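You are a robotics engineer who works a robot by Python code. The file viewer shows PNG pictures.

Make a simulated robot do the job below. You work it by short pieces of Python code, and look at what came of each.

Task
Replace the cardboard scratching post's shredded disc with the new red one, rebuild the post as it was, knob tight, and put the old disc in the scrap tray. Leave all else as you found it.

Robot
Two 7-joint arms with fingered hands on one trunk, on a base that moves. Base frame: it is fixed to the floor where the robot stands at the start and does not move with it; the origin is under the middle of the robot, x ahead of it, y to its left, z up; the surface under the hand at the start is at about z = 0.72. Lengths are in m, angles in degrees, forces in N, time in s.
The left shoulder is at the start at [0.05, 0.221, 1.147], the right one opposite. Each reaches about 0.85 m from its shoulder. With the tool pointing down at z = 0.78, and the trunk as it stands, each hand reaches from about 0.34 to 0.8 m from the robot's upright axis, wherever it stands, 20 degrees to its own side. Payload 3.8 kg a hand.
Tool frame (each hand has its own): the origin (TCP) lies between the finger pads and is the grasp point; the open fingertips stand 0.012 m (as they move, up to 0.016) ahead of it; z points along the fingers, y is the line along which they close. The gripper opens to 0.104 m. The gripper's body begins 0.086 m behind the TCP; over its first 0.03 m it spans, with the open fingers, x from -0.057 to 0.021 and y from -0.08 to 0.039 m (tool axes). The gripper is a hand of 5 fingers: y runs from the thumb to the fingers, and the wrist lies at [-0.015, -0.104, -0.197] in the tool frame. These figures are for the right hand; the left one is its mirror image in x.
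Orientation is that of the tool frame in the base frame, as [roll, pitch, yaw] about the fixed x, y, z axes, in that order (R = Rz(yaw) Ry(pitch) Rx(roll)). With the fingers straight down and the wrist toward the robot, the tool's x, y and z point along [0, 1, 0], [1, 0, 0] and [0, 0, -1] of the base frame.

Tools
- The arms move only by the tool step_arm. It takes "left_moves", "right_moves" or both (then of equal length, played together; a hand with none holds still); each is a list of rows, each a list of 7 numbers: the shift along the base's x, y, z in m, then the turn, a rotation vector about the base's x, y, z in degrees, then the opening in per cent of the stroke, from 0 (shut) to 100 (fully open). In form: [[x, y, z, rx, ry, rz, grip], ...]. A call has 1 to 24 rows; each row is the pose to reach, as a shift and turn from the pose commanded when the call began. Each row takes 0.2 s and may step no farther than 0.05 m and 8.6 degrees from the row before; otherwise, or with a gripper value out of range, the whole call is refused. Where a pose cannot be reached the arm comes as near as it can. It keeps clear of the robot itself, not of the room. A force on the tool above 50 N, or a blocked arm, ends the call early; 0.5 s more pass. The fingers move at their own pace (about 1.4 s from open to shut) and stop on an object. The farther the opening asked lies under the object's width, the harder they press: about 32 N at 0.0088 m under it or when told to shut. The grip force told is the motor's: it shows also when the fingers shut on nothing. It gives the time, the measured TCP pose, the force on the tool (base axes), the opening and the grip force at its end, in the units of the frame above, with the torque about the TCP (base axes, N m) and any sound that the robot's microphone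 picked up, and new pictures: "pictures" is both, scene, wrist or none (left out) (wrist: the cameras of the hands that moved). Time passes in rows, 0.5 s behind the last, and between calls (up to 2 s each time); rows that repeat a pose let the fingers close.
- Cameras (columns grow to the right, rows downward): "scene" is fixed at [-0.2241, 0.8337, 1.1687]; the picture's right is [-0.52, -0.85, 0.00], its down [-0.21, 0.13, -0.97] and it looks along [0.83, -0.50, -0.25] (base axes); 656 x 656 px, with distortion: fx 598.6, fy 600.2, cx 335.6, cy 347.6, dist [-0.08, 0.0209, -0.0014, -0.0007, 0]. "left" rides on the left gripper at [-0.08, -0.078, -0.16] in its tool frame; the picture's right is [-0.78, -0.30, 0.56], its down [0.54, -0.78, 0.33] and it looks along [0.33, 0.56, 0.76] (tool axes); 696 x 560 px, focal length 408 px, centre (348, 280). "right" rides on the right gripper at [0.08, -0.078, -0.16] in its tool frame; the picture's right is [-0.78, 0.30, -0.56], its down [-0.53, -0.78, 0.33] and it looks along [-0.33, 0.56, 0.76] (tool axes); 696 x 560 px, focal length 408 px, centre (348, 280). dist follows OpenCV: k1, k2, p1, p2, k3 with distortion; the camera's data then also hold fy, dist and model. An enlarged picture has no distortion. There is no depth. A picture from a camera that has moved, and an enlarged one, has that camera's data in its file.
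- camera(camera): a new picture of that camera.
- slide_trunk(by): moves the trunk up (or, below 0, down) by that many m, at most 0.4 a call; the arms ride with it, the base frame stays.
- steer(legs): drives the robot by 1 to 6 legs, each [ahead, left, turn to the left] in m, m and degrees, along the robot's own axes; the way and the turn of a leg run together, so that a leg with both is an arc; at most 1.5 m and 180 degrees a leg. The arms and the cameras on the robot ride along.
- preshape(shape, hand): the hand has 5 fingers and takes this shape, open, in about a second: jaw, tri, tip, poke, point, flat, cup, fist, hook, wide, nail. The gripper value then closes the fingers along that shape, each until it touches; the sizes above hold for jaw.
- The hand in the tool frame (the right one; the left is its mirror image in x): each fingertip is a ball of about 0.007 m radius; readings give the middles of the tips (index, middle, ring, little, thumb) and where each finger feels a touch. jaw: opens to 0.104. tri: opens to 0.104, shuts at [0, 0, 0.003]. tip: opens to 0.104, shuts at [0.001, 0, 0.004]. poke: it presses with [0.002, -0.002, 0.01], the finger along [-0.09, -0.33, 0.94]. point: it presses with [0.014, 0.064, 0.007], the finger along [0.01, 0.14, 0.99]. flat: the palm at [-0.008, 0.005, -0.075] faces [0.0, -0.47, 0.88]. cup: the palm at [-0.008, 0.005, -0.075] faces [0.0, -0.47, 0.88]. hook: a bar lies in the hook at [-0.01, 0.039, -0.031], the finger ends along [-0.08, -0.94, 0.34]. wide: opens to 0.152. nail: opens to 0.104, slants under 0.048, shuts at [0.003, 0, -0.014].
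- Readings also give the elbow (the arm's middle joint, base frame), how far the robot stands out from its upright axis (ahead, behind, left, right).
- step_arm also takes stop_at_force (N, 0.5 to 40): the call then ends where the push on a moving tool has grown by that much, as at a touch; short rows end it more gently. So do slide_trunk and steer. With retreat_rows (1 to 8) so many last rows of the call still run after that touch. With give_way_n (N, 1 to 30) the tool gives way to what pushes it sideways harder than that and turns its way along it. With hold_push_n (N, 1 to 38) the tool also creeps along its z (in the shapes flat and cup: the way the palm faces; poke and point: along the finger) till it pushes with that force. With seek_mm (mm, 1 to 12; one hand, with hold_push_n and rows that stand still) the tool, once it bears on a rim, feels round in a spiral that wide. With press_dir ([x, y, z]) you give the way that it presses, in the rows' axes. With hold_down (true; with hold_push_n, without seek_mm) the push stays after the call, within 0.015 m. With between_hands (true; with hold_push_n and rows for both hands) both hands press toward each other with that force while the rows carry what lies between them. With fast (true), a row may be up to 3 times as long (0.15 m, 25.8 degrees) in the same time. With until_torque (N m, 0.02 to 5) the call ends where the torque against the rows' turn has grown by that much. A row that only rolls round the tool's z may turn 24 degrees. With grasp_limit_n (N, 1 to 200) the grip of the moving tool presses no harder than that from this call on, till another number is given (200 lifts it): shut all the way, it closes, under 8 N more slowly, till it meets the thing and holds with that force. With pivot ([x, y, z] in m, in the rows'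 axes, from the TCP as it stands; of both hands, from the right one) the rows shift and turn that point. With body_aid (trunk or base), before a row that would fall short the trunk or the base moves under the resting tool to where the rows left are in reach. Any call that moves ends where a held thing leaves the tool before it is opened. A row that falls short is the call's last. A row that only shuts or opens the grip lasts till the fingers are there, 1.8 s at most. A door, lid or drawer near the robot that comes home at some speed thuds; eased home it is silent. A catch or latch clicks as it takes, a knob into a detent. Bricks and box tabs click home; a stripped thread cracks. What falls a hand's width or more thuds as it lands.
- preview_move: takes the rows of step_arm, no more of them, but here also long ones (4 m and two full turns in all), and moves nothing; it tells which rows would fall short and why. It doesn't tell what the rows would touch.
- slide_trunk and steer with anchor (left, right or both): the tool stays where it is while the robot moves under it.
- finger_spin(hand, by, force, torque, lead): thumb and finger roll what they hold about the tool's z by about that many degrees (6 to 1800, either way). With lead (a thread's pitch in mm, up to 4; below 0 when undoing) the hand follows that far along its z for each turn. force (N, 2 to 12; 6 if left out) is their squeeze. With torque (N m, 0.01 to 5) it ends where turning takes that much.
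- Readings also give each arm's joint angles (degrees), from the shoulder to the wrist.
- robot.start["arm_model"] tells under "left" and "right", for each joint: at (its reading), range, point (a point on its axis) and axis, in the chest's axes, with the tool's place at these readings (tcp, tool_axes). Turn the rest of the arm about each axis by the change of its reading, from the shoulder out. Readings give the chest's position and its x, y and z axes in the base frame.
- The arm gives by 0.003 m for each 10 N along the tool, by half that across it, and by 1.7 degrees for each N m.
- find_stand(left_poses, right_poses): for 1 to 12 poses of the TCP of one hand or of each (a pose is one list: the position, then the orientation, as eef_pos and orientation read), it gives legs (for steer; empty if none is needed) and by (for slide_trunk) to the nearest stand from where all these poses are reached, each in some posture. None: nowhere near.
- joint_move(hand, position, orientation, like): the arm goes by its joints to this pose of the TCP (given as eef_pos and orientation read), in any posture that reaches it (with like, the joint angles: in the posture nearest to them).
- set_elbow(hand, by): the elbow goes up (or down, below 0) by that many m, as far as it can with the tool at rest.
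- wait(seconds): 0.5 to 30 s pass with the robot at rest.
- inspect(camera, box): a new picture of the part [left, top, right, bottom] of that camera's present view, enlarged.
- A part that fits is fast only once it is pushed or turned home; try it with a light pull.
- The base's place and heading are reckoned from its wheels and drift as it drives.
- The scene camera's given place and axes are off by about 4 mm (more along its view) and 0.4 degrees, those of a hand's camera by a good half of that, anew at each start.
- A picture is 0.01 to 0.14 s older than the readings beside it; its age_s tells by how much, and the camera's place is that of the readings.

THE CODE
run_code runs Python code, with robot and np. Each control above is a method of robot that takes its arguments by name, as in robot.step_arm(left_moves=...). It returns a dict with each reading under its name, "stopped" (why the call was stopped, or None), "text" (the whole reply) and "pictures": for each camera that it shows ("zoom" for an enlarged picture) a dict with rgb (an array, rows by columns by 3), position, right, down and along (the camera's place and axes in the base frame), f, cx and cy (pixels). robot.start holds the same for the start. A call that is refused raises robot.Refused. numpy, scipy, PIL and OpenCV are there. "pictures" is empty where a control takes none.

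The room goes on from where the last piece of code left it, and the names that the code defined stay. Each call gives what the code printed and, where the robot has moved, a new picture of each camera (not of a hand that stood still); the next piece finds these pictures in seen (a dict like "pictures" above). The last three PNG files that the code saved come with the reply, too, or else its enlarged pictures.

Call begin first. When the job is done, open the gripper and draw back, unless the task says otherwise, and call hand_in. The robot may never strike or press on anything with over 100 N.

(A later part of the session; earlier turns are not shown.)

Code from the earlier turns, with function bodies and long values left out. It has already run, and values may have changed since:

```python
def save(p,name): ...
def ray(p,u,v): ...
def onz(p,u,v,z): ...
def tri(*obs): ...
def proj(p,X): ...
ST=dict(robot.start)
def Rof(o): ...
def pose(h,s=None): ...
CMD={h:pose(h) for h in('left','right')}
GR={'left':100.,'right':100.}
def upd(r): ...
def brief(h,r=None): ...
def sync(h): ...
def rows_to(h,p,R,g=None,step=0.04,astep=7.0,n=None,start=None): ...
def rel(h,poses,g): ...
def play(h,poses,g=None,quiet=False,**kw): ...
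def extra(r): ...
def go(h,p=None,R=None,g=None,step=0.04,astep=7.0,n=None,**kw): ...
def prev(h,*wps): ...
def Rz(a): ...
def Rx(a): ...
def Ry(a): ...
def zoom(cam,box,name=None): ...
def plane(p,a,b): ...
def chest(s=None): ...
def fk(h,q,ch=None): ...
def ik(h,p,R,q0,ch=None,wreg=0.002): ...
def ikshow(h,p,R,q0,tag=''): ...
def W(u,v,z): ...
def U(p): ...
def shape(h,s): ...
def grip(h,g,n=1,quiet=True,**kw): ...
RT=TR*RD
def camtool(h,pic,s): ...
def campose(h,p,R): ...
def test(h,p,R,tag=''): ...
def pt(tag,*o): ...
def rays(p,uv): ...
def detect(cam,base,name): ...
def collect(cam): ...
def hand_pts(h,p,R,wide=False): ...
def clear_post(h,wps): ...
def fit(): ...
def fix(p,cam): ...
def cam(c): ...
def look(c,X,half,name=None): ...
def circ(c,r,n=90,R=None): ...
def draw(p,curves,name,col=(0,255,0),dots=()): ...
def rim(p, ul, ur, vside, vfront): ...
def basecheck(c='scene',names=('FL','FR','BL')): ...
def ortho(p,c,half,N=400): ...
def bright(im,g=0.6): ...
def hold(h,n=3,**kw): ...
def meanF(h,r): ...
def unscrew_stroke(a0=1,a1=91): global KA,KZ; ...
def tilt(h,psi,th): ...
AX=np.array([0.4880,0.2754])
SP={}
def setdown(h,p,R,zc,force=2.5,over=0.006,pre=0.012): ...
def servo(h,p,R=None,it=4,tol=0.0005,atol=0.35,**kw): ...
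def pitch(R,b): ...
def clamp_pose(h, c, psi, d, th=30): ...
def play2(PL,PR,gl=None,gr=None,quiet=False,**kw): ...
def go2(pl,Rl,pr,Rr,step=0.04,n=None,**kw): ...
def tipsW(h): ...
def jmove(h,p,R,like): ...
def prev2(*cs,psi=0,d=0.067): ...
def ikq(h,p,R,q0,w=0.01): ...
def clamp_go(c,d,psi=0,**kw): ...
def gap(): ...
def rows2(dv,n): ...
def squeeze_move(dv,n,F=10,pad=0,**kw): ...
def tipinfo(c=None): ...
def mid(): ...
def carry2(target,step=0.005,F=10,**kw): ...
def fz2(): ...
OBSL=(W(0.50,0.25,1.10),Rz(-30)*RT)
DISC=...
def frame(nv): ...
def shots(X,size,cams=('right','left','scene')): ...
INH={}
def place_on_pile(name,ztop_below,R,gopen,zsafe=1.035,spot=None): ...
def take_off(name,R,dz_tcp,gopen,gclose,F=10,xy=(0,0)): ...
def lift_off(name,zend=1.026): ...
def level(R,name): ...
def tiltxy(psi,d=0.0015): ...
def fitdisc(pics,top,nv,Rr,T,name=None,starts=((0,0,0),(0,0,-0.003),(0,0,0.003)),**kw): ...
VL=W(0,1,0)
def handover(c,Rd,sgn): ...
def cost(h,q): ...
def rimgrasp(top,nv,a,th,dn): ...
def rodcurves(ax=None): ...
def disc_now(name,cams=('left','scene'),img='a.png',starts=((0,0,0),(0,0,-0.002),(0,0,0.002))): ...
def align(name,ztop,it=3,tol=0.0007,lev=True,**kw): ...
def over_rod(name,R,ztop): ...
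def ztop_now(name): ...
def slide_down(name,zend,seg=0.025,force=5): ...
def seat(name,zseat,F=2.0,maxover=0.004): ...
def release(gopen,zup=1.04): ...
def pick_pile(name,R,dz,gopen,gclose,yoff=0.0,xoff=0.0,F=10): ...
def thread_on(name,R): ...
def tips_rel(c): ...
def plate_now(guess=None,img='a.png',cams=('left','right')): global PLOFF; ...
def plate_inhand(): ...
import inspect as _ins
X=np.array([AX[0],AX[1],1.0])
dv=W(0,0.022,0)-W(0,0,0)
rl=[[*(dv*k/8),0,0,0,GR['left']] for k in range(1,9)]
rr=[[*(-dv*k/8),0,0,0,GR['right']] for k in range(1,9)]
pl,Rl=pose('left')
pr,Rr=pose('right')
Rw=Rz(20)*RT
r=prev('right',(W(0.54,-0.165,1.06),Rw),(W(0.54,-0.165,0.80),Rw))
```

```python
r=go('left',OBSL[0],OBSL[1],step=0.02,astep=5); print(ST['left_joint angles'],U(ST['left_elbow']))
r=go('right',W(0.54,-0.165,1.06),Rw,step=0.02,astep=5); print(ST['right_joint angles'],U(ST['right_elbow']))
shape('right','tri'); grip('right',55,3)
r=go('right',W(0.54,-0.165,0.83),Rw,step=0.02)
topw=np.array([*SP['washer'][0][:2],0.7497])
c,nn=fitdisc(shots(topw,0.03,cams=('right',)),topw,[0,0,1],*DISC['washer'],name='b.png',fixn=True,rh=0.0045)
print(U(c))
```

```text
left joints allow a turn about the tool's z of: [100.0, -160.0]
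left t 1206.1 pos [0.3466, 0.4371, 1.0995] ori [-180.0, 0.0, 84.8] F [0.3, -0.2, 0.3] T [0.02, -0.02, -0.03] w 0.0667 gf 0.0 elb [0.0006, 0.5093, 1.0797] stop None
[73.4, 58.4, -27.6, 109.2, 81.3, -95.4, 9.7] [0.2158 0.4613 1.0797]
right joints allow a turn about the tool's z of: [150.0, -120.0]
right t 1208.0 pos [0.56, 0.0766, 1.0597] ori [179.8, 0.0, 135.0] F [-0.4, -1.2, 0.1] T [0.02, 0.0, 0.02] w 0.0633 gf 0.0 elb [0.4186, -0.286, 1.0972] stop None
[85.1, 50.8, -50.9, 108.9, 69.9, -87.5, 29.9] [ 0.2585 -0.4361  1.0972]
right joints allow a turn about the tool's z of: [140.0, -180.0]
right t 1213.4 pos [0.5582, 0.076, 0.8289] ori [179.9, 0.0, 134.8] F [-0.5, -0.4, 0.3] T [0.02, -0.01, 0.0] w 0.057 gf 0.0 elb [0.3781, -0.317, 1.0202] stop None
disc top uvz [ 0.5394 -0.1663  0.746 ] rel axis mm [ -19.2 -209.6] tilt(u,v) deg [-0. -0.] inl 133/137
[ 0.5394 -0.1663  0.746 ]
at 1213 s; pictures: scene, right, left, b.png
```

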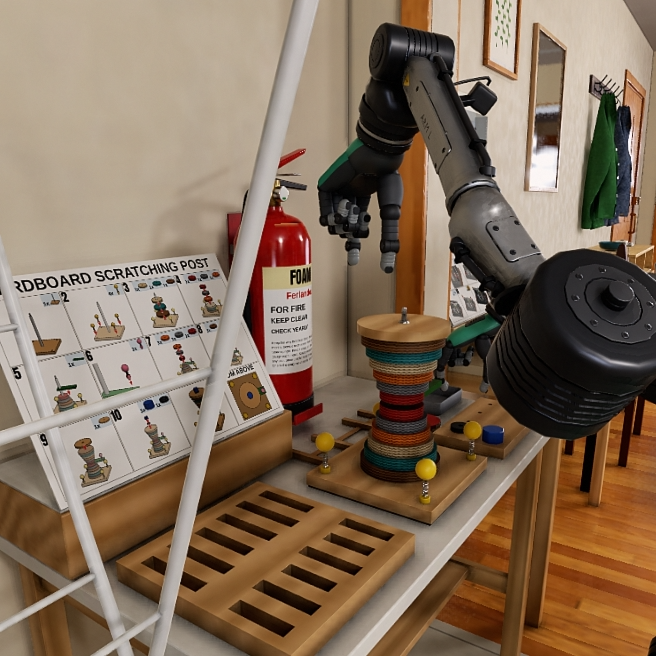

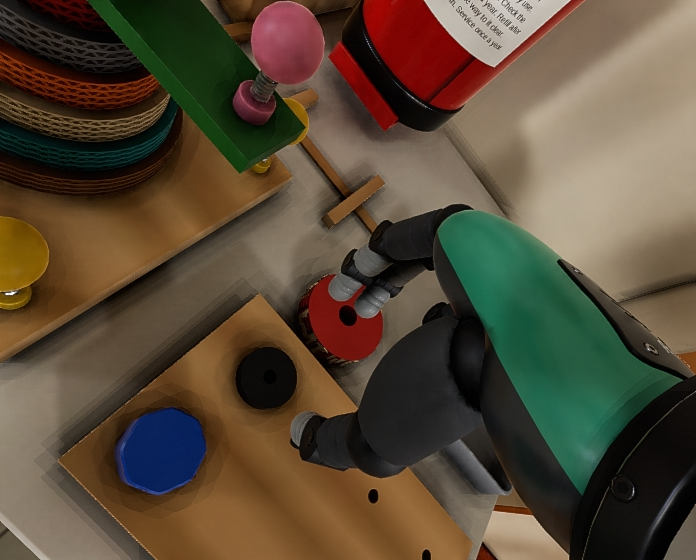

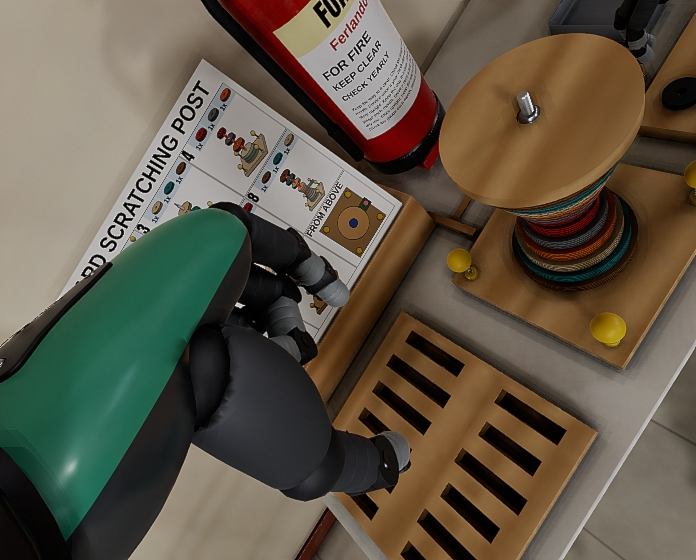

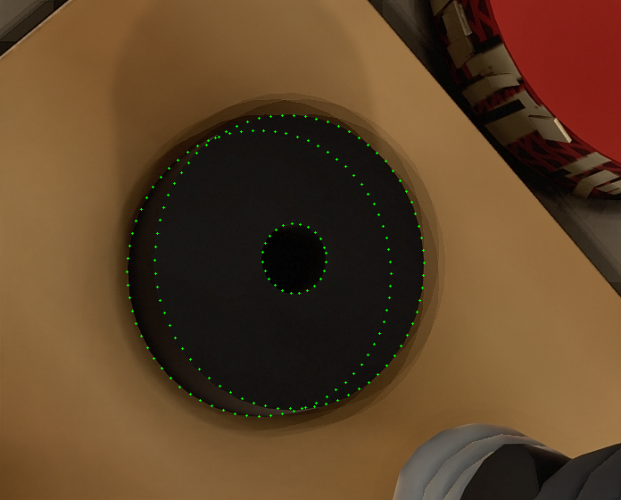

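```python
p1=shots(c,0.03,cams=('right',))
r=go('right',W(0.540,-0.166,0.778),Rw,step=0.01,quiet=True)
p2=shots(c,0.03,cams=('right',))
c2,nn=fitdisc(p2,c,[0,0,1],*DISC['washer'],name='b.png',fixn=True,rh=0.0045)
c3,nn=fitdisc(p1+p2,c,[0,0,1],*DISC['washer'],name='c.png',fixn=True,rh=0.0045)
print(U(c2),U(c3),U(SP['washer'][0]))
print(U(tipsW('right')), ST['right_fingertips'])
```

```text
disc top uvz [ 0.5403 -0.1666  0.7467] rel axis mm [ -18.3 -210. ] tilt(u,v) deg [ 0. -0.] inl 133/138
disc top uvz [ 0.5382 -0.1657  0.7498] rel axis mm [ -20.4 -209. ] tilt(u,v) deg [0. 0.] inl 168/273
[ 0.5403 -0.1666  0.7467] [ 0.5382 -0.1657  0.7498] [ 0.5401 -0.1668  0.7515]
[[ 0.5707 -0.1465  0.7732]
 [ 0.5759 -0.1642  0.773 ]
 [ 0.5411 -0.194   0.8325]
 [ 0.5444 -0.206   0.8389]
 [ 0.5062 -0.1803  0.7736]] [[0.0096, 0.0363, 0.0038], [-0.0088, 0.0352, 0.004], [-0.025, -0.0076, -0.0556], [-0.0374, -0.0085, -0.062], [-0.0003, -0.0359, 0.0032]]
at 1215 s; pictures: scene, right, b.png, c.png
```

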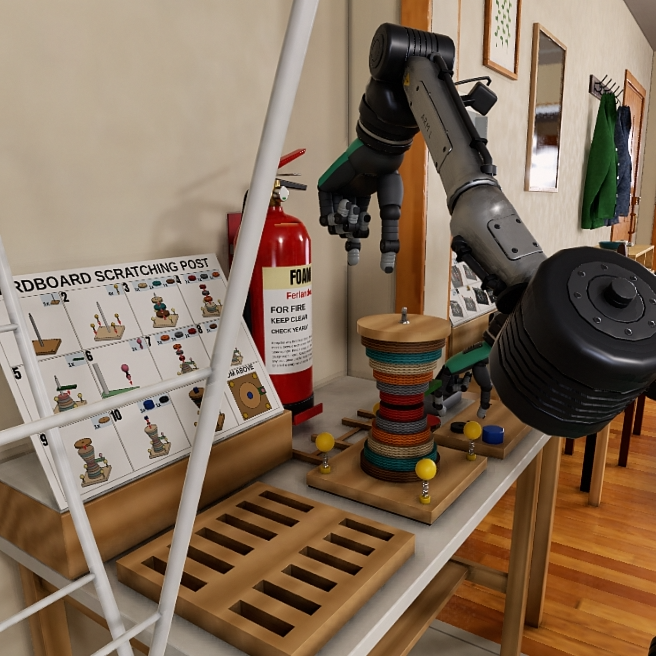

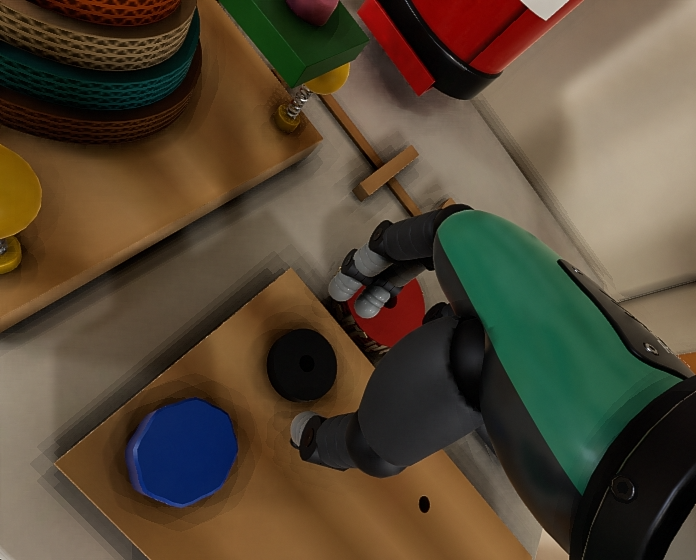

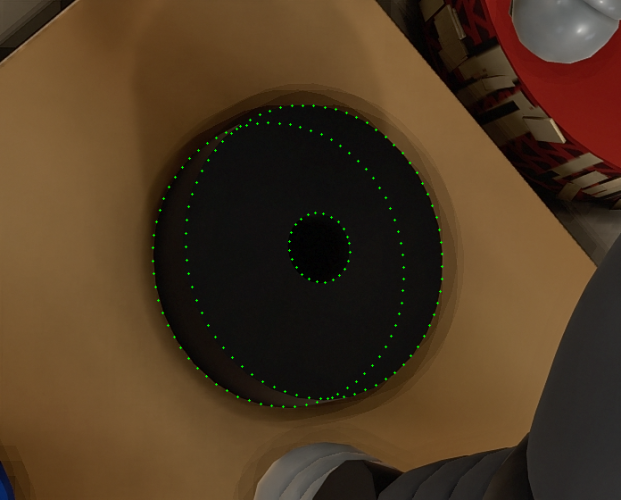

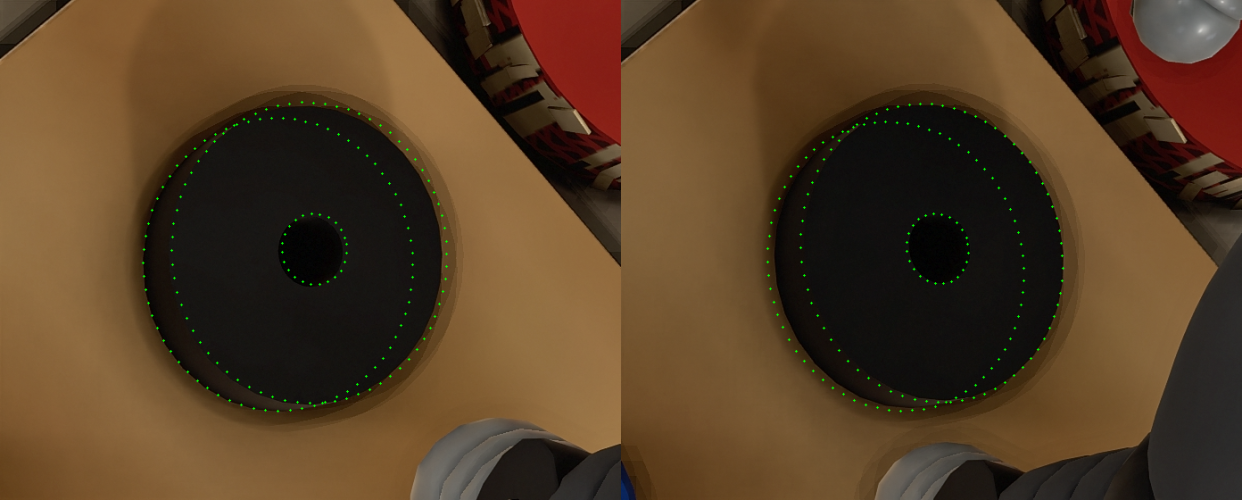

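```python
pw=W(0.5396,-0.1662,0.752)
grip('right',50,2)
print(servo('right',pw+[0,0,0.018],Rw,it=2,tol=0.0007))
r=go('right',CMD['right'][0]-[0,0,0.018],step=0.002,stop_at_force=2.5,quiet=True); print(r['stopped'])
print(servo('right',pw,Rw,it=2,tol=0.0007)); r=hold('right'); print(meanF('right',r),extra(r))
r=grip('right',12,6,quiet=False,grasp_limit_n=8)
pm,Rm=pose('right'); INH['washer']=(Rm.inv().apply(np.array([*pw[:2],0.7497])-pm),Rm.inv().apply([0,0,1]))
r=go('right',CMD['right'][0]+[0,0,0.012],step=0.003,quiet=True)
r=go('right',CMD['right'][0]+[0,0,0.02],step=0.006)
disc_now('washer',cams=('right',),img='c.png'); print(INH['washer'])
```

```text
[-0.1828 -0.1165  0.5   ]
None
[0.2172 0.2835 1.3   ]
[0.1  0.05 5.03] ['left_mean force: [0.1, -0.09, 0.3]', 'right_mean force: [0.1, 0.05, 5.03]', 'right_touch: [-, -, -, -, [0.0042, -0.0376, 0.0119]]', "right joints allow a turn about the tool's z of: [150.0, -170.0]"]
left_mean force: [0.0, 0.05, -0.15]
right_mean force: [-0.94, -0.64, 5.43]
right_touch: [[0.0078, 0.0171, 0.0071], [-0.0079, 0.0157, 0.0041], -, -, [0.0009, -0.0233, 0.005]]
right joints allow a turn about the tool's z of: [150.0, -170.0]
right t 1222.9 pos [0.559, 0.0783, 0.7528] ori [179.9, -0.1, 134.9] F [-1.4, 0.1, 4.0] T [0.02, 0.08, 0.02] w 0.0307 gf 8.0 elb [0.3704, -0.3093, 0.9979] stop None
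right_touch: [[0.0064, 0.0158, 0.0036], [-0.0079, 0.0158, 0.0036], -, -, [0.0005, -0.0207, 0.0026]]
right joints allow a turn about the tool's z of: [150.0, -180.0]
right t 1225.4 pos [0.5563, 0.077, 0.7829] ori [179.9, 0.0, 134.9] F [-0.3, 1.5, 0.3] T [-0.02, 0.03, -0.02] w 0.0306 gf 7.9 elb [0.3741, -0.3138, 1.0069] stop None
disc top uvz [ 0.5375 -0.1672  0.7772] rel axis mm [ -21.2 -210.6] tilt(u,v) deg [0.6 1.8] inl 107/121
(array([-0.0021,  0.    ,  0.0057]), array([ 0.0265,  0.0226, -0.9994]))
at 1225 s; pictures: scene, right, c.png
```

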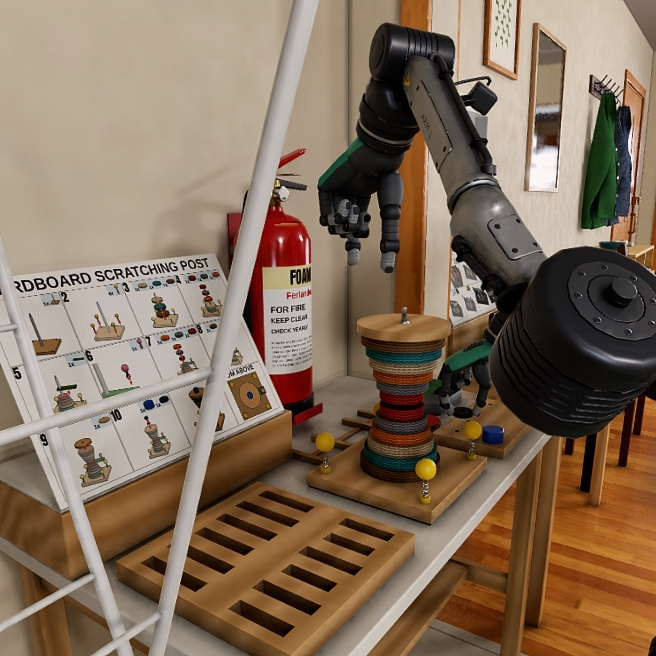

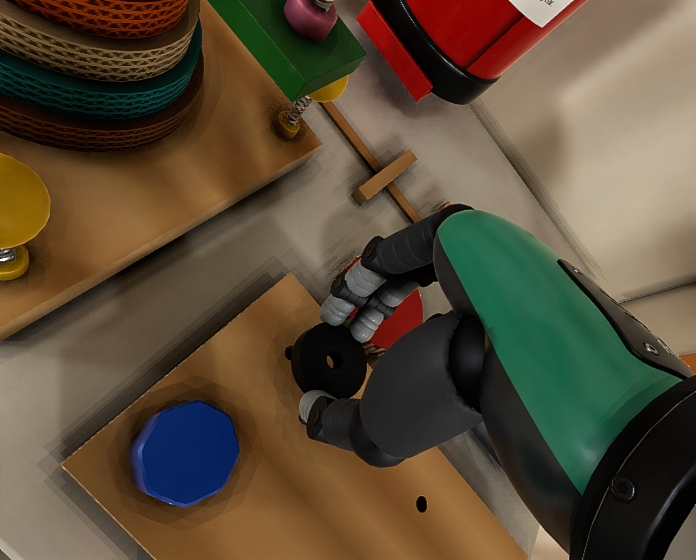

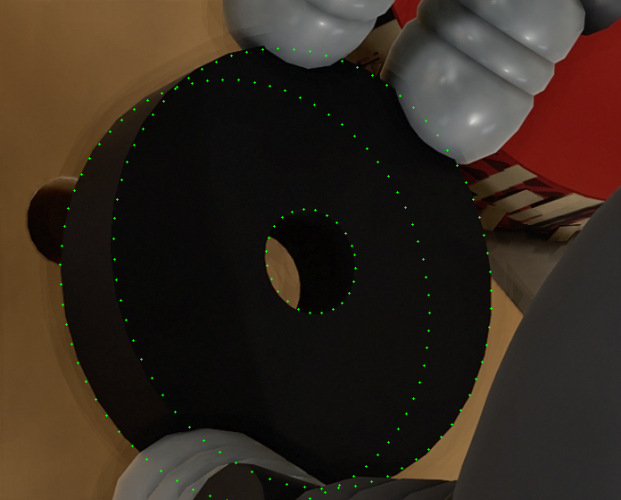

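```python
r=go('right',[*CMD['right'][0][:2],1.05],step=0.015,quiet=True); print(extra(r),r['right_grip_width'])
INH['washer']=(np.array([-0.001,-0.0005,0.0035]),np.array([0,0,-1.]))
tgt=np.array([*AX,1.026])-Rw.apply(INH['washer'][0])
r=go('right',[tgt[0],tgt[1],1.05],Rw,step=0.012,quiet=True); print(extra(r),r['right_grip_width'])
r=go('right',tgt,Rw,step=0.004,quiet=True); print(extra(r),r['right_grip_width'])
c,nn=disc_now('washer',cams=('left','scene','right'),img='a.png')
print(INH['washer'])
```

```text
['right_touch: [[0.0072, 0.0144, 0.0039], [-0.0073, 0.0158, 0.0032], -, -, [-0.0003, -0.0211, 0.0032]]', "right joints allow a turn about the tool's z of: [160.0, -120.0]"] 0.031
['right_touch: [[0.0079, 0.0151, 0.0041], [-0.0073, 0.0159, 0.0032], -, -, [0.0001, -0.0205, 0.0029]]', "right joints allow a turn about the tool's z of: [100.0, -100.0]"] 0.031
['right_touch: [[0.0078, 0.0147, 0.0041], [-0.0071, 0.0167, 0.0022], -, -, [-0.0003, -0.0204, 0.0021]]', "right joints allow a turn about the tool's z of: [100.0, -110.0]"] 0.031
disc top uvz [0.5568 0.0425 1.0249] rel axis mm [-1.8 -0.9] tilt(u,v) deg [ 0.8 -1.4] inl 242/395
(array([-0.0003, -0.0017,  0.0033]), array([-0.0284,  0.0059, -0.9996]))
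at 1236 s; pictures: scene, right, a.png
```

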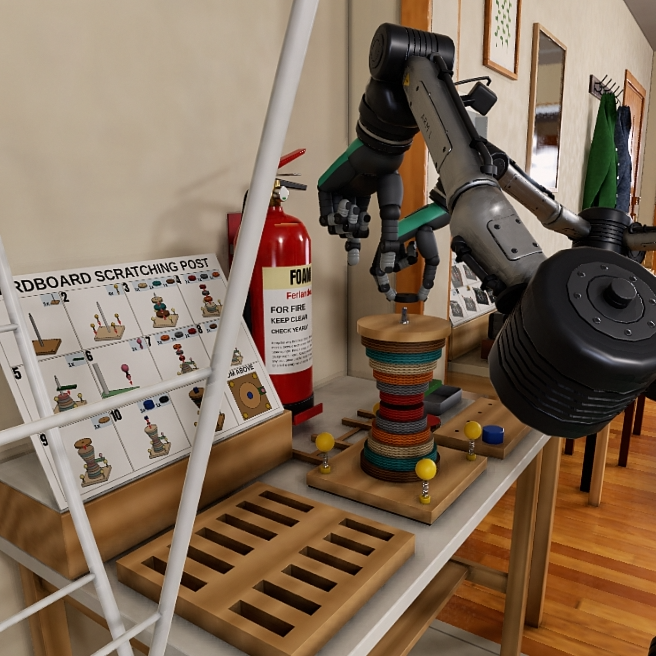

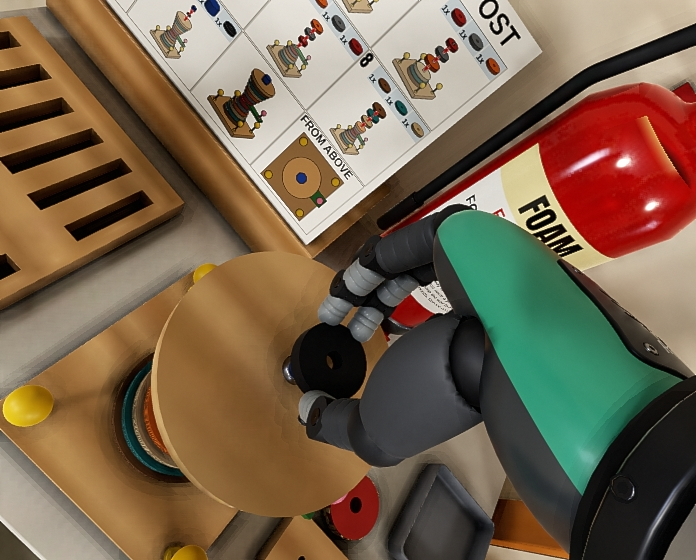

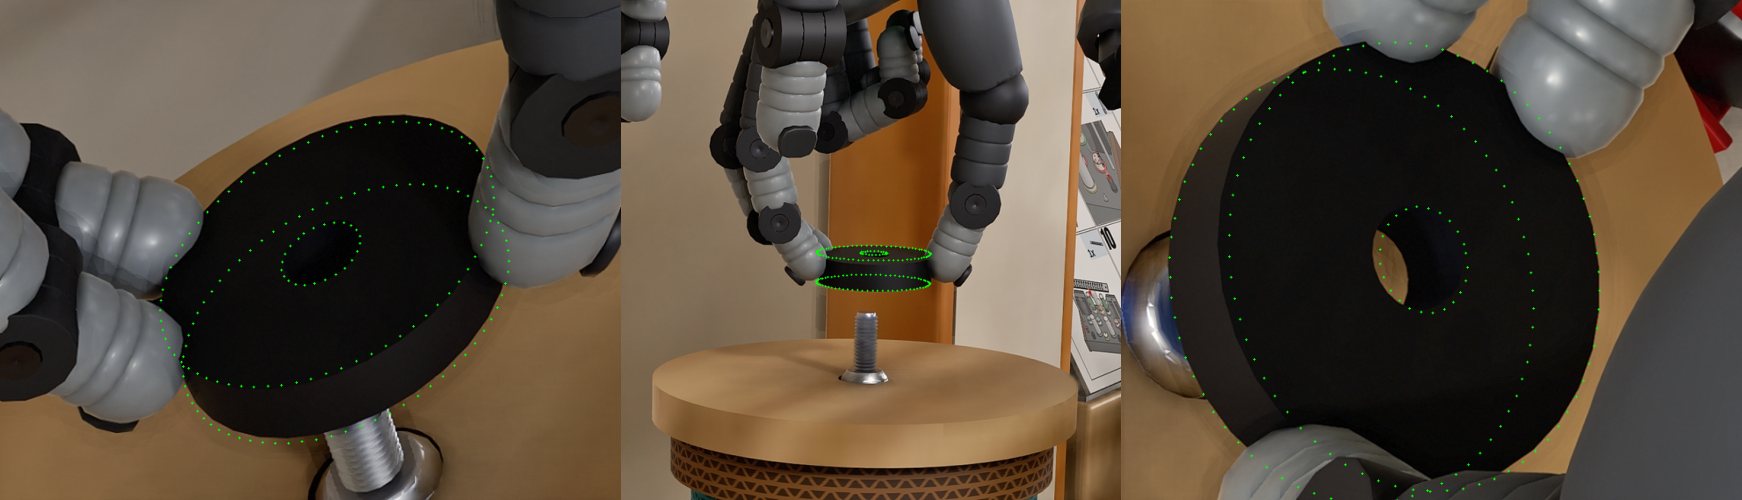

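```python
c,nn,e=align('washer',1.0185,it=4,tol=0.0004,lev=False,cams=('left','scene'))
print(c,nn,e*1000,INH['washer'])
Xs=np.array([*AX,1.005])
b=look('scene',Xs,30,'b.png'); cc=look('left',Xs,58,'c.png')
```

```text
disc top uvz [0.5574 0.0416 1.0247] rel axis mm [-1.2 -1.8] tilt(u,v) deg [ 0.7 -1.2] inl 210/268
disc top uvz [0.5592 0.0424 1.0194] rel axis mm [ 0.5 -1. ] tilt(u,v) deg [ 0.8 -1.3] inl 205/265
disc top uvz [0.5576 0.0432 1.0188] rel axis mm [-1.1 -0.2] tilt(u,v) deg [ 1.3 -2.5] inl 215/274
disc top uvz [0.5587 0.0435 1.0192] rel axis mm [0.1 0.1] tilt(u,v) deg [ 1.6 -2.5] inl 209/268
[0.488  0.2755 1.0192] [ 0.0436 -0.0282  0.9986] [ 0.2056 -0.2473] (array([-0.0009, -0.0023,  0.0033]), array([-0.0508,  0.0127, -0.9986]))
at 1238 s; pictures: scene, right, a.png, b.png, c.png
```

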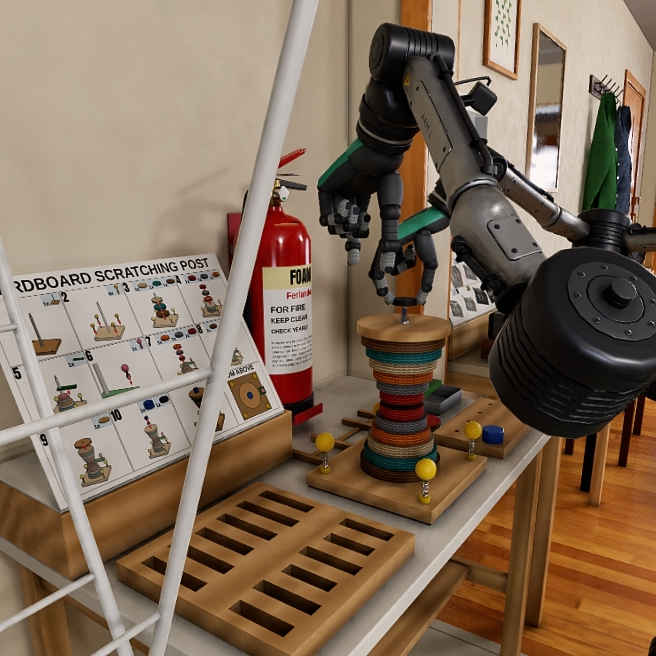

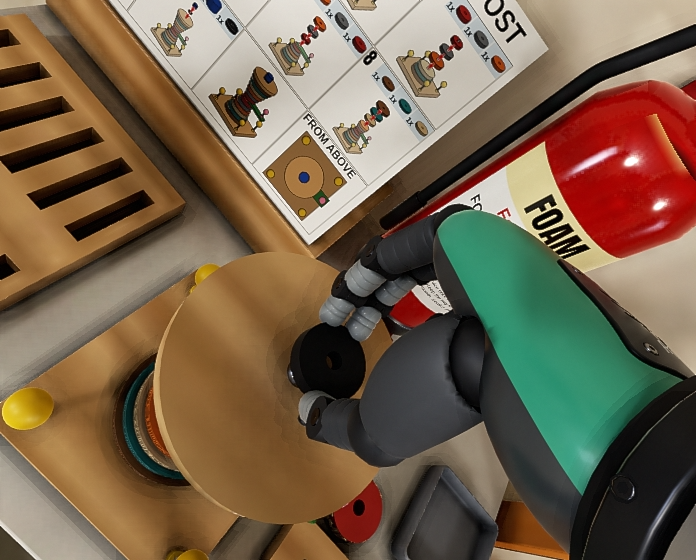

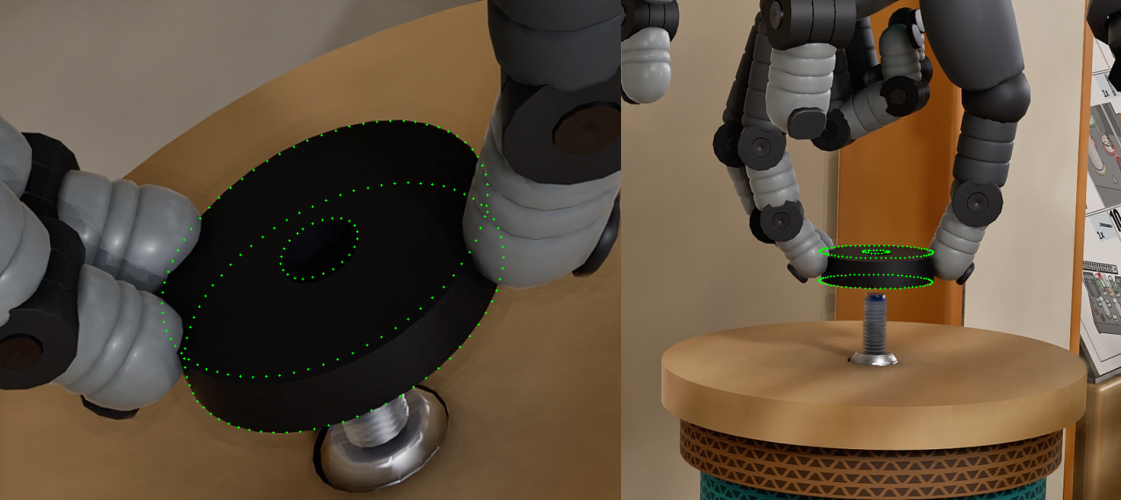

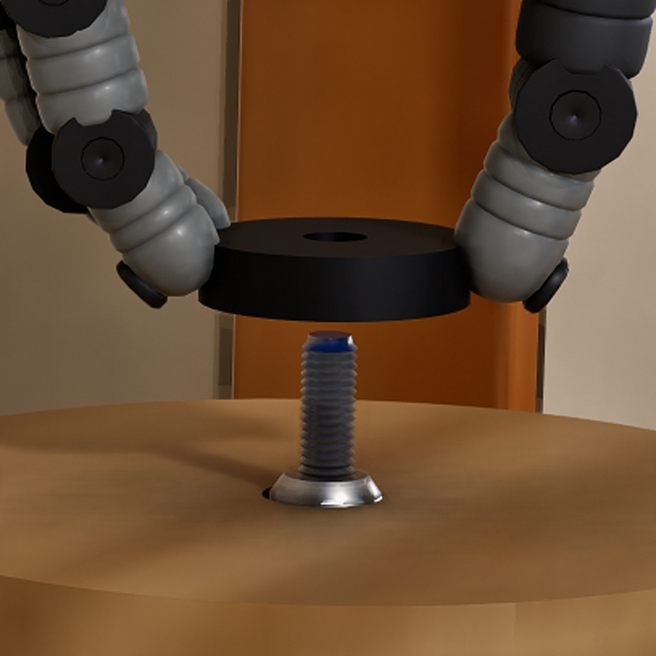

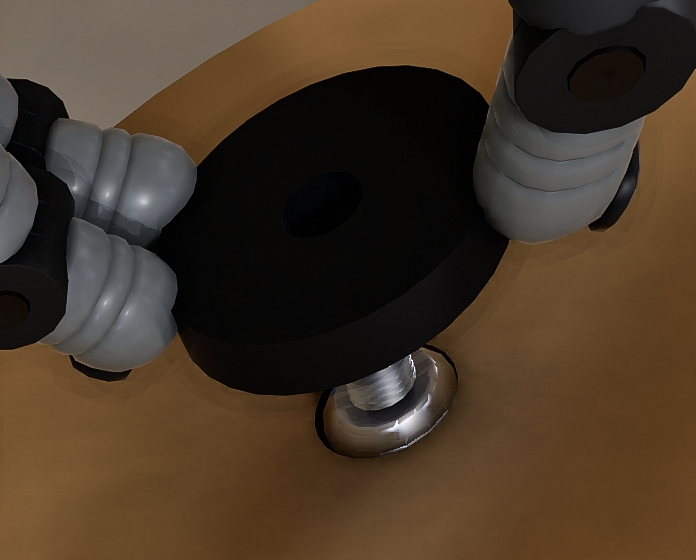

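```python
r=go('right',CMD['right'][0]+[0.0001,0.0003,-0.010],step=0.001,stop_at_force=2,quiet=True); print(r['stopped'])
r=hold('right'); print(meanF('right',r),pose('right')[0],extra(r))
b=look('scene',Xs,30,'b.png'); cc=look('left',Xs,58,'c.png')
```

```text
NOTE err 0.0021 0.1 stopped in row 11 (right hand): the force on the tool changed by as much as was asked; the commanded pose now lies on the row's line, as far along as the tool got
right_touch: [[0.0078, 0.0148, 0.004], [-0.0072, 0.0155, 0.0048], -, -, [0.0003, -0.0208, 0.0026]]
right joints allow a turn about the tool's z of: [100.0, -110.0]
stopped in row 11 (right hand): the force on the tool changed by as much as was asked; the commanded pose now lies on the row's line, as far along as the tool got
stopped in row 11 (right hand): the force on the tool changed by as much as was asked; the commanded pose now lies on the row's line, as far along as the tool got
[ 0.49 -0.47 -0.61] [0.4887 0.278  1.0131] ['left_mean force: [0.01, -0.1, 0.1]', 'right_mean force: [0.49, -0.47, -0.61]', 'right_touch: [[0.0071, 0.0145, 0.0045], [-0.008, 0.0166, 0.0037], -, -, [0.0, -0.0207, 0.003]]', "right joints allow a turn about the tool's z of: [100.0, -110.0]"]
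at 1241 s; pictures: scene, right, b.png, c.png
```

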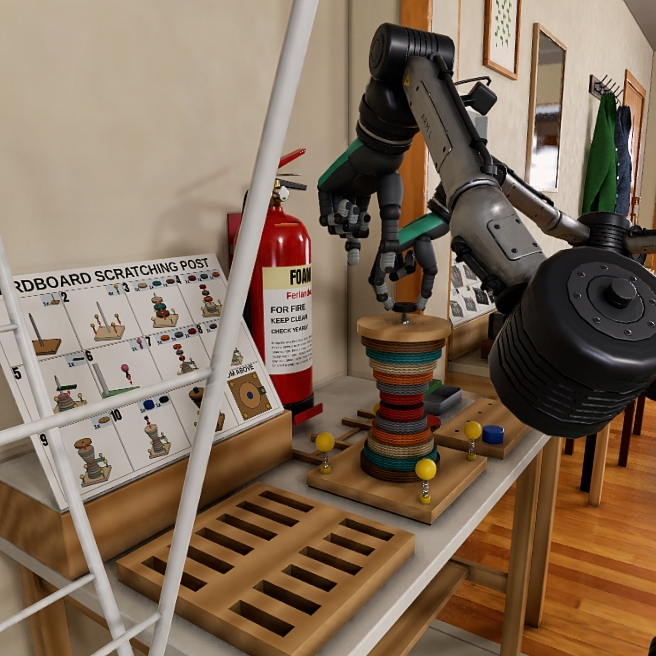

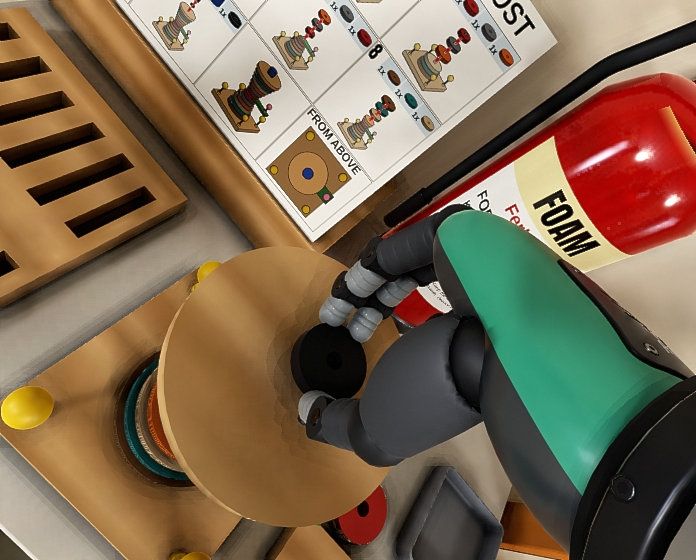

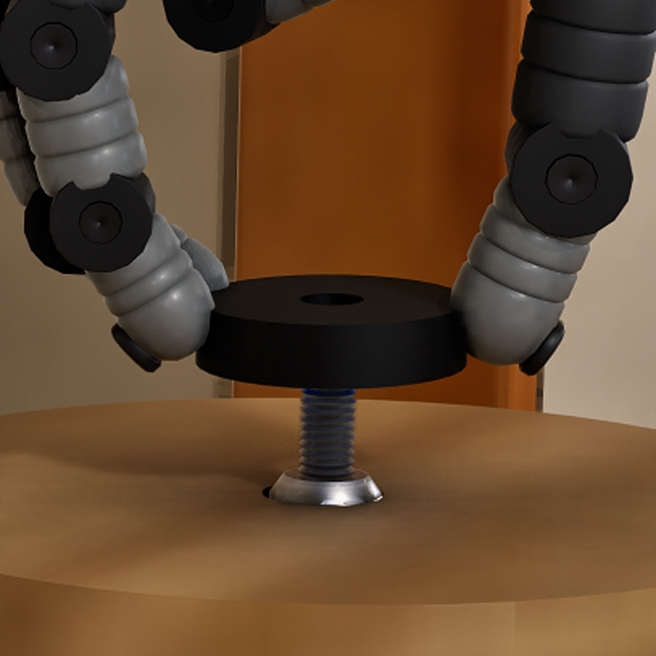

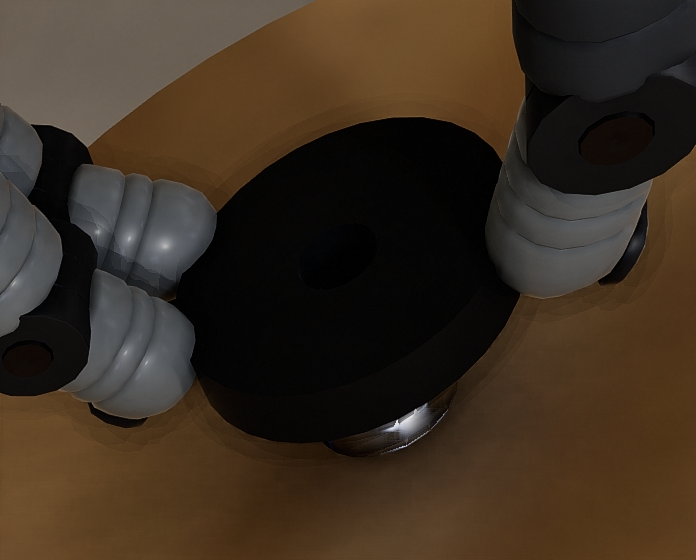

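```python
for i in range(6):
    z=pose('right')[0][2]
    if z<0.9995: break
    r=go('right',CMD['right'][0]-[0,0,min(0.005,z-0.9985)],step=0.001,stop_at_force=4,quiet=True); s=r['stopped']
    r=hold('right'); f=meanF('right',r); print(pose('right')[0],f,bool(s))
    if f[2]>3: break
    if np.linalg.norm(f[:2])>1.0: go('right',CMD['right'][0]+np.clip(f*0.0003,-0.001,0.001)*[1,1,0],n=1,quiet=True)
b=look('scene',Xs,30,'b.png'); cc=look('left',Xs,58,'c.png')
```

```text
[0.4895 0.2775 1.0079] [-0.1  -0.46 -0.21] False
[0.4891 0.2783 1.004 ] [ 0.14 -0.08 -0.25] False
[0.488  0.2761 0.9982] [-0.14  0.23 -0.22] False
at 1247 s; pictures: scene, right, b.png, c.png
```

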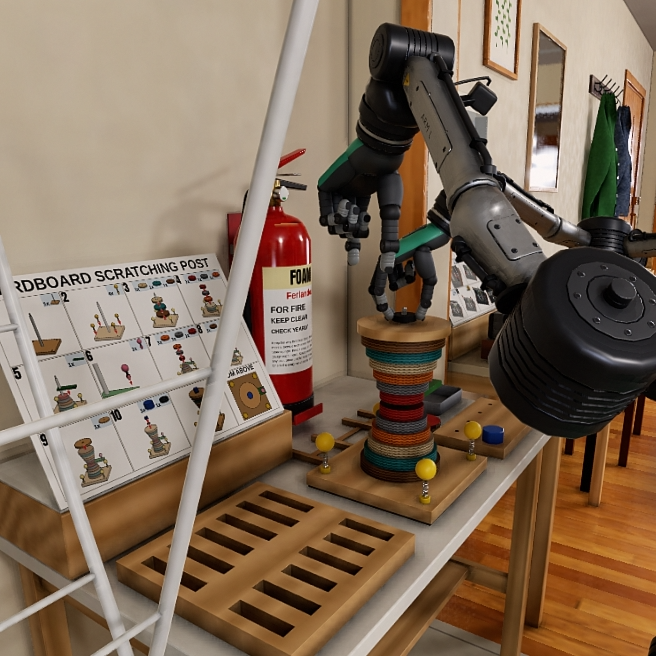

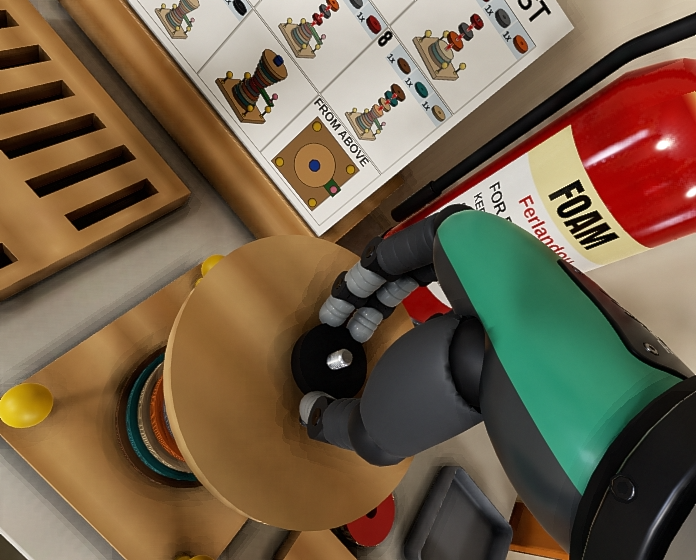

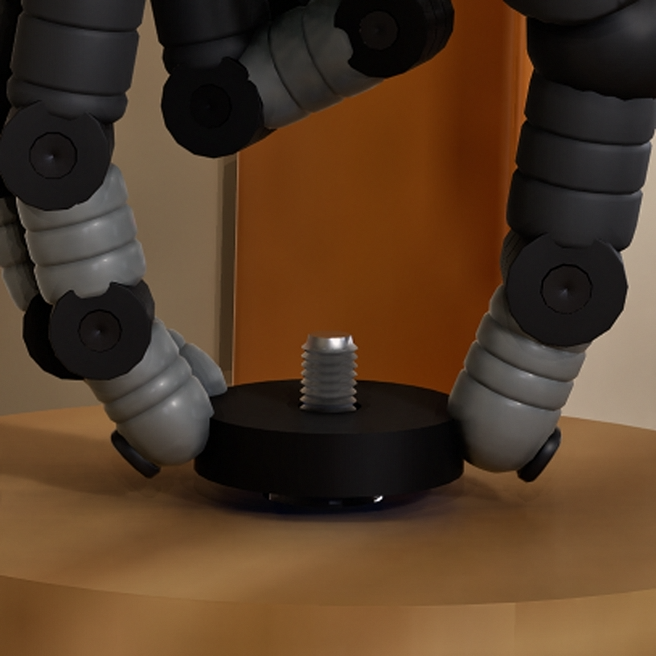

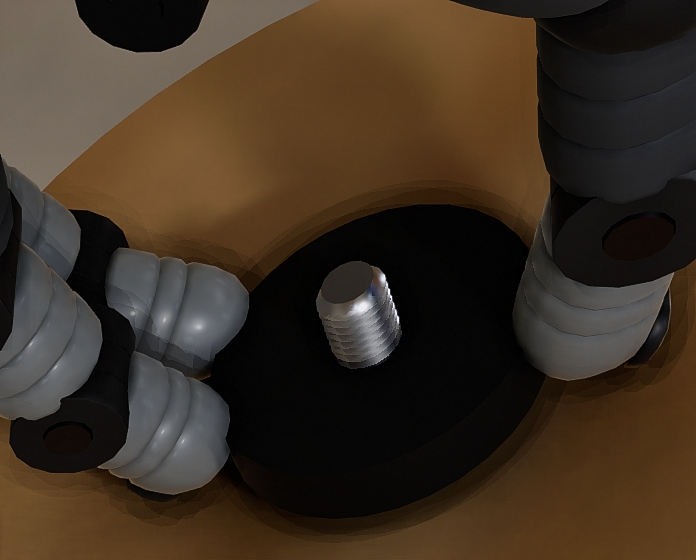

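```python
for i in range(4):
    go('right',CMD['right'][0]-[0,0,0.0008],n=1,quiet=True); r=hold('right'); f=meanF('right',r); print(pose('right')[0],f)
    if f[2]>1.0: break
release(55,zup=1.05)
b=look('scene',Xs,30,'b.png')
Rk=Rz(30)*RT
pk=SP['knob'][0]
r=go('right',[pk[0],pk[1],1.05],Rk,step=0.02,quiet=True); print(extra(r))
r=go('right',[pk[0],pk[1],0.80],Rk,step=0.02); print(ST['right_joint angles'])
kz=look('right',np.array([pk[0],pk[1],0.755]),75,'c.png')
```

```text
[0.4882 0.2763 0.9977] [ 0.01 -0.17  0.05]
[0.4889 0.2784 0.9971] [ 0.23 -0.12  1.93]
[]
["right joints allow a turn about the tool's z of: [170.0, -180.0]"]
right joints allow a turn about the tool's z of: [80.0, -200.0]
right t 1259.6 pos [0.49, 0.0612, 0.7999] ori [-180.0, 0.0, 145.3] F [-0.5, -0.1, -0.2] T [0.0, 0.01, 0.03] w 0.0579 gf 0.0 elb [0.3544, -0.3515, 1.0206] stop None
[51.2, 61.8, -60.7, 121.3, 47.5, -55.1, 29.3]
at 1260 s; pictures: scene, right, b.png, c.png
```

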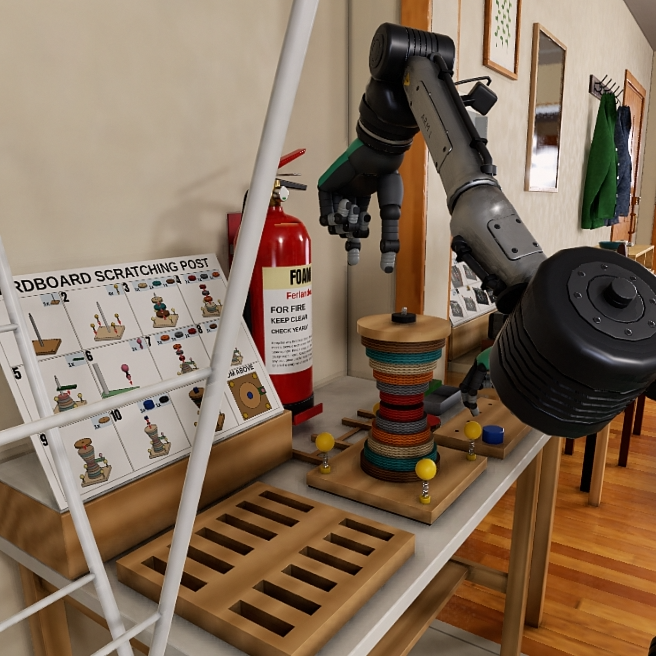

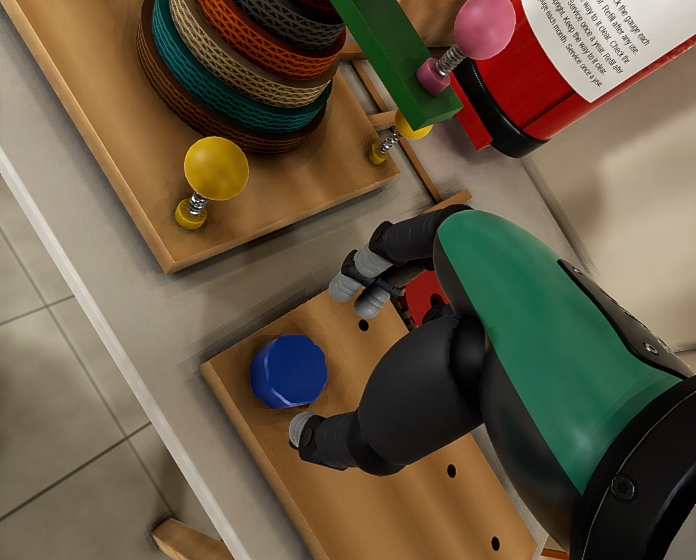

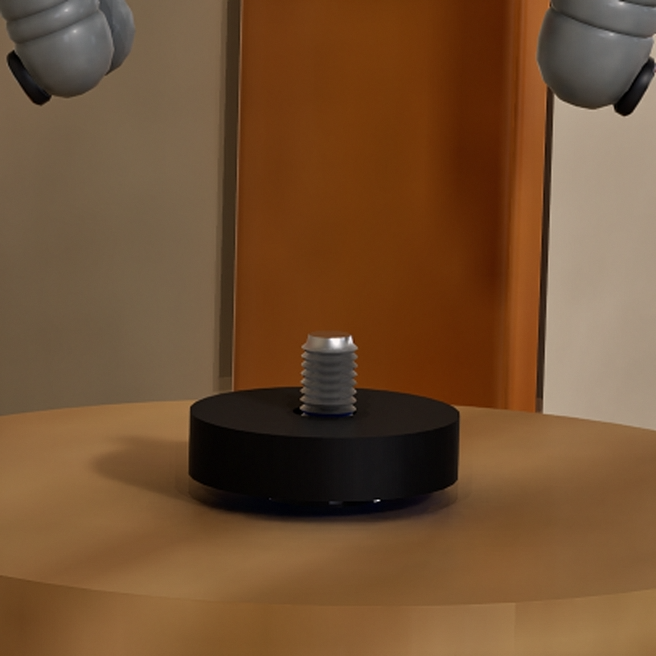

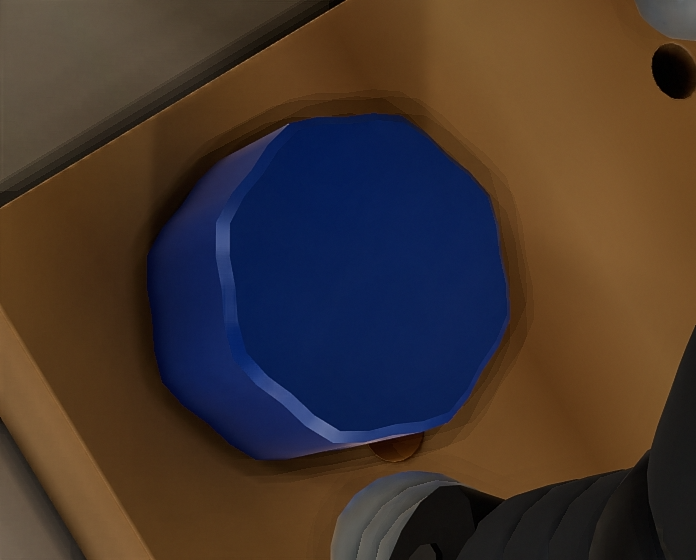

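```python
from PIL import Image, ImageDraw
def knob_view(p,cen,name=None,half=0.03,N=600):
    im=bright(ortho(p,cen,half,N)); I=Image.fromarray(im); d=ImageDraw.Draw(I)
    s=N/(2*half)
    d.line([N/2,0,N/2,N],fill=(255,255,0)); d.line([0,N/2,N,N/2],fill=(255,255,0))
    for rr_ in(0.018,0.020): d.ellipse([N/2-rr_*s,N/2-rr_*s,N/2+rr_*s,N/2+rr_*s],outline=(0,255,0))
    if name: I.save(name)
    return I
I=knob_view(kz,np.array([pk[0],pk[1],0.7617]),'a.png')
print(U(pk))
```

```text
[ 0.4699 -0.1507  0.7543]
at 1260 s; pictures: a.png
```

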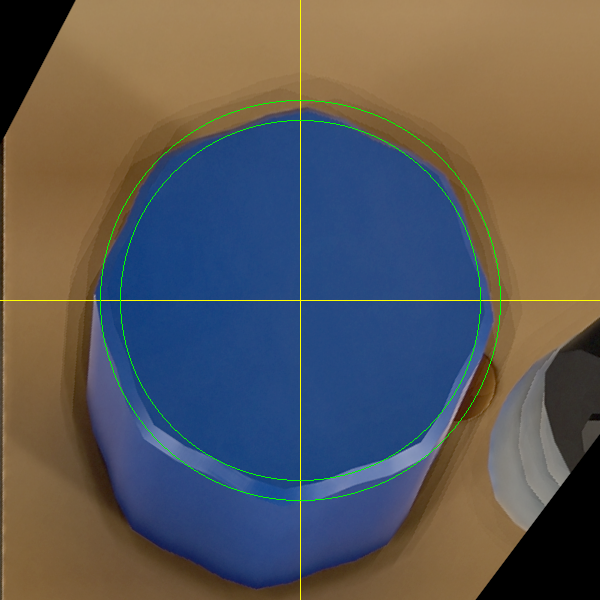

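```python
Rk=Rz(20)*RT
pk2=W(0.4693,-0.1503,0.7543)
r=go('right',pk2+[0,0,0.025],Rk,step=0.008,quiet=True)
print(servo('right',pk2+[0,0,0.025],Rk,it=2,tol=0.0007))
r=go('right',CMD['right'][0]-[0,0,0.025],step=0.0025,stop_at_force=3,quiet=True); print(r['stopped'])
print(servo('right',pk2,Rk,it=3,tol=0.0006)); r=hold('right'); print(meanF('right',r),extra(r))
r=grip('right',15,6,quiet=False,grasp_limit_n=12)
DISC['knob']=(0.0194,0.022)
pm,Rm=pose('right'); INH['knob']=(Rm.inv().apply(np.array([*pk2[:2],0.7615])-pm),Rm.inv().apply([0,0,1]))
r=go('right',CMD['right'][0]+[0,0,0.012],step=0.003,quiet=True)
r=go('right',CMD['right'][0]+[0,0,0.02],step=0.006)
pm,Rm=pose('right'); ck=pm+Rm.apply(INH['knob'][0])
kz=look('right',ck,75,'c.png'); I=knob_view(kz,ck,'a.png')
```

```text
[-1.4498  1.8833  2.6   ]
None
[-0.5498  0.8833 -0.1   ]
[-0.1   0.04 -0.15] ['left_mean force: [0.12, 0.15, 0.08]', 'right_mean force: [-0.1, 0.04, -0.15]', "right joints allow a turn about the tool's z of: [80.0, -200.0]"]
left_mean force: [-0.08, 0.04, 0.11]
right_mean force: [0.19, -0.02, 0.23]
right_touch: [[0.0054, 0.0173, 0.0033], [-0.008, 0.018, 0.0042], -, -, [-0.0001, -0.0214, 0.0033]]
right joints allow a turn about the tool's z of: [80.0, -200.0]
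right t 1268.8 pos [0.4882, 0.0627, 0.7547] ori [-179.9, -0.1, 135.3] F [0.3, -0.8, -0.6] T [0.02, 0.01, 0.0] w 0.0313 gf 11.4 elb [0.3485, -0.3382, 0.9927] stop None
right_touch: [[0.0054, 0.0174, 0.0041], [-0.0074, 0.0176, 0.0032], -, -, [-0.001, -0.021, 0.0033]]
right joints allow a turn about the tool's z of: [70.0, -210.0]
right t 1271.6 pos [0.4908, 0.0636, 0.7876] ori [-179.9, -0.1, 135.3] F [-0.2, 0.7, 0.1] T [0.02, -0.03, -0.01] w 0.031 gf 12.2 elb [0.3527, -0.3411, 1.0056] stop None
at 1272 s; pictures: scene, right, c.png, a.png
```

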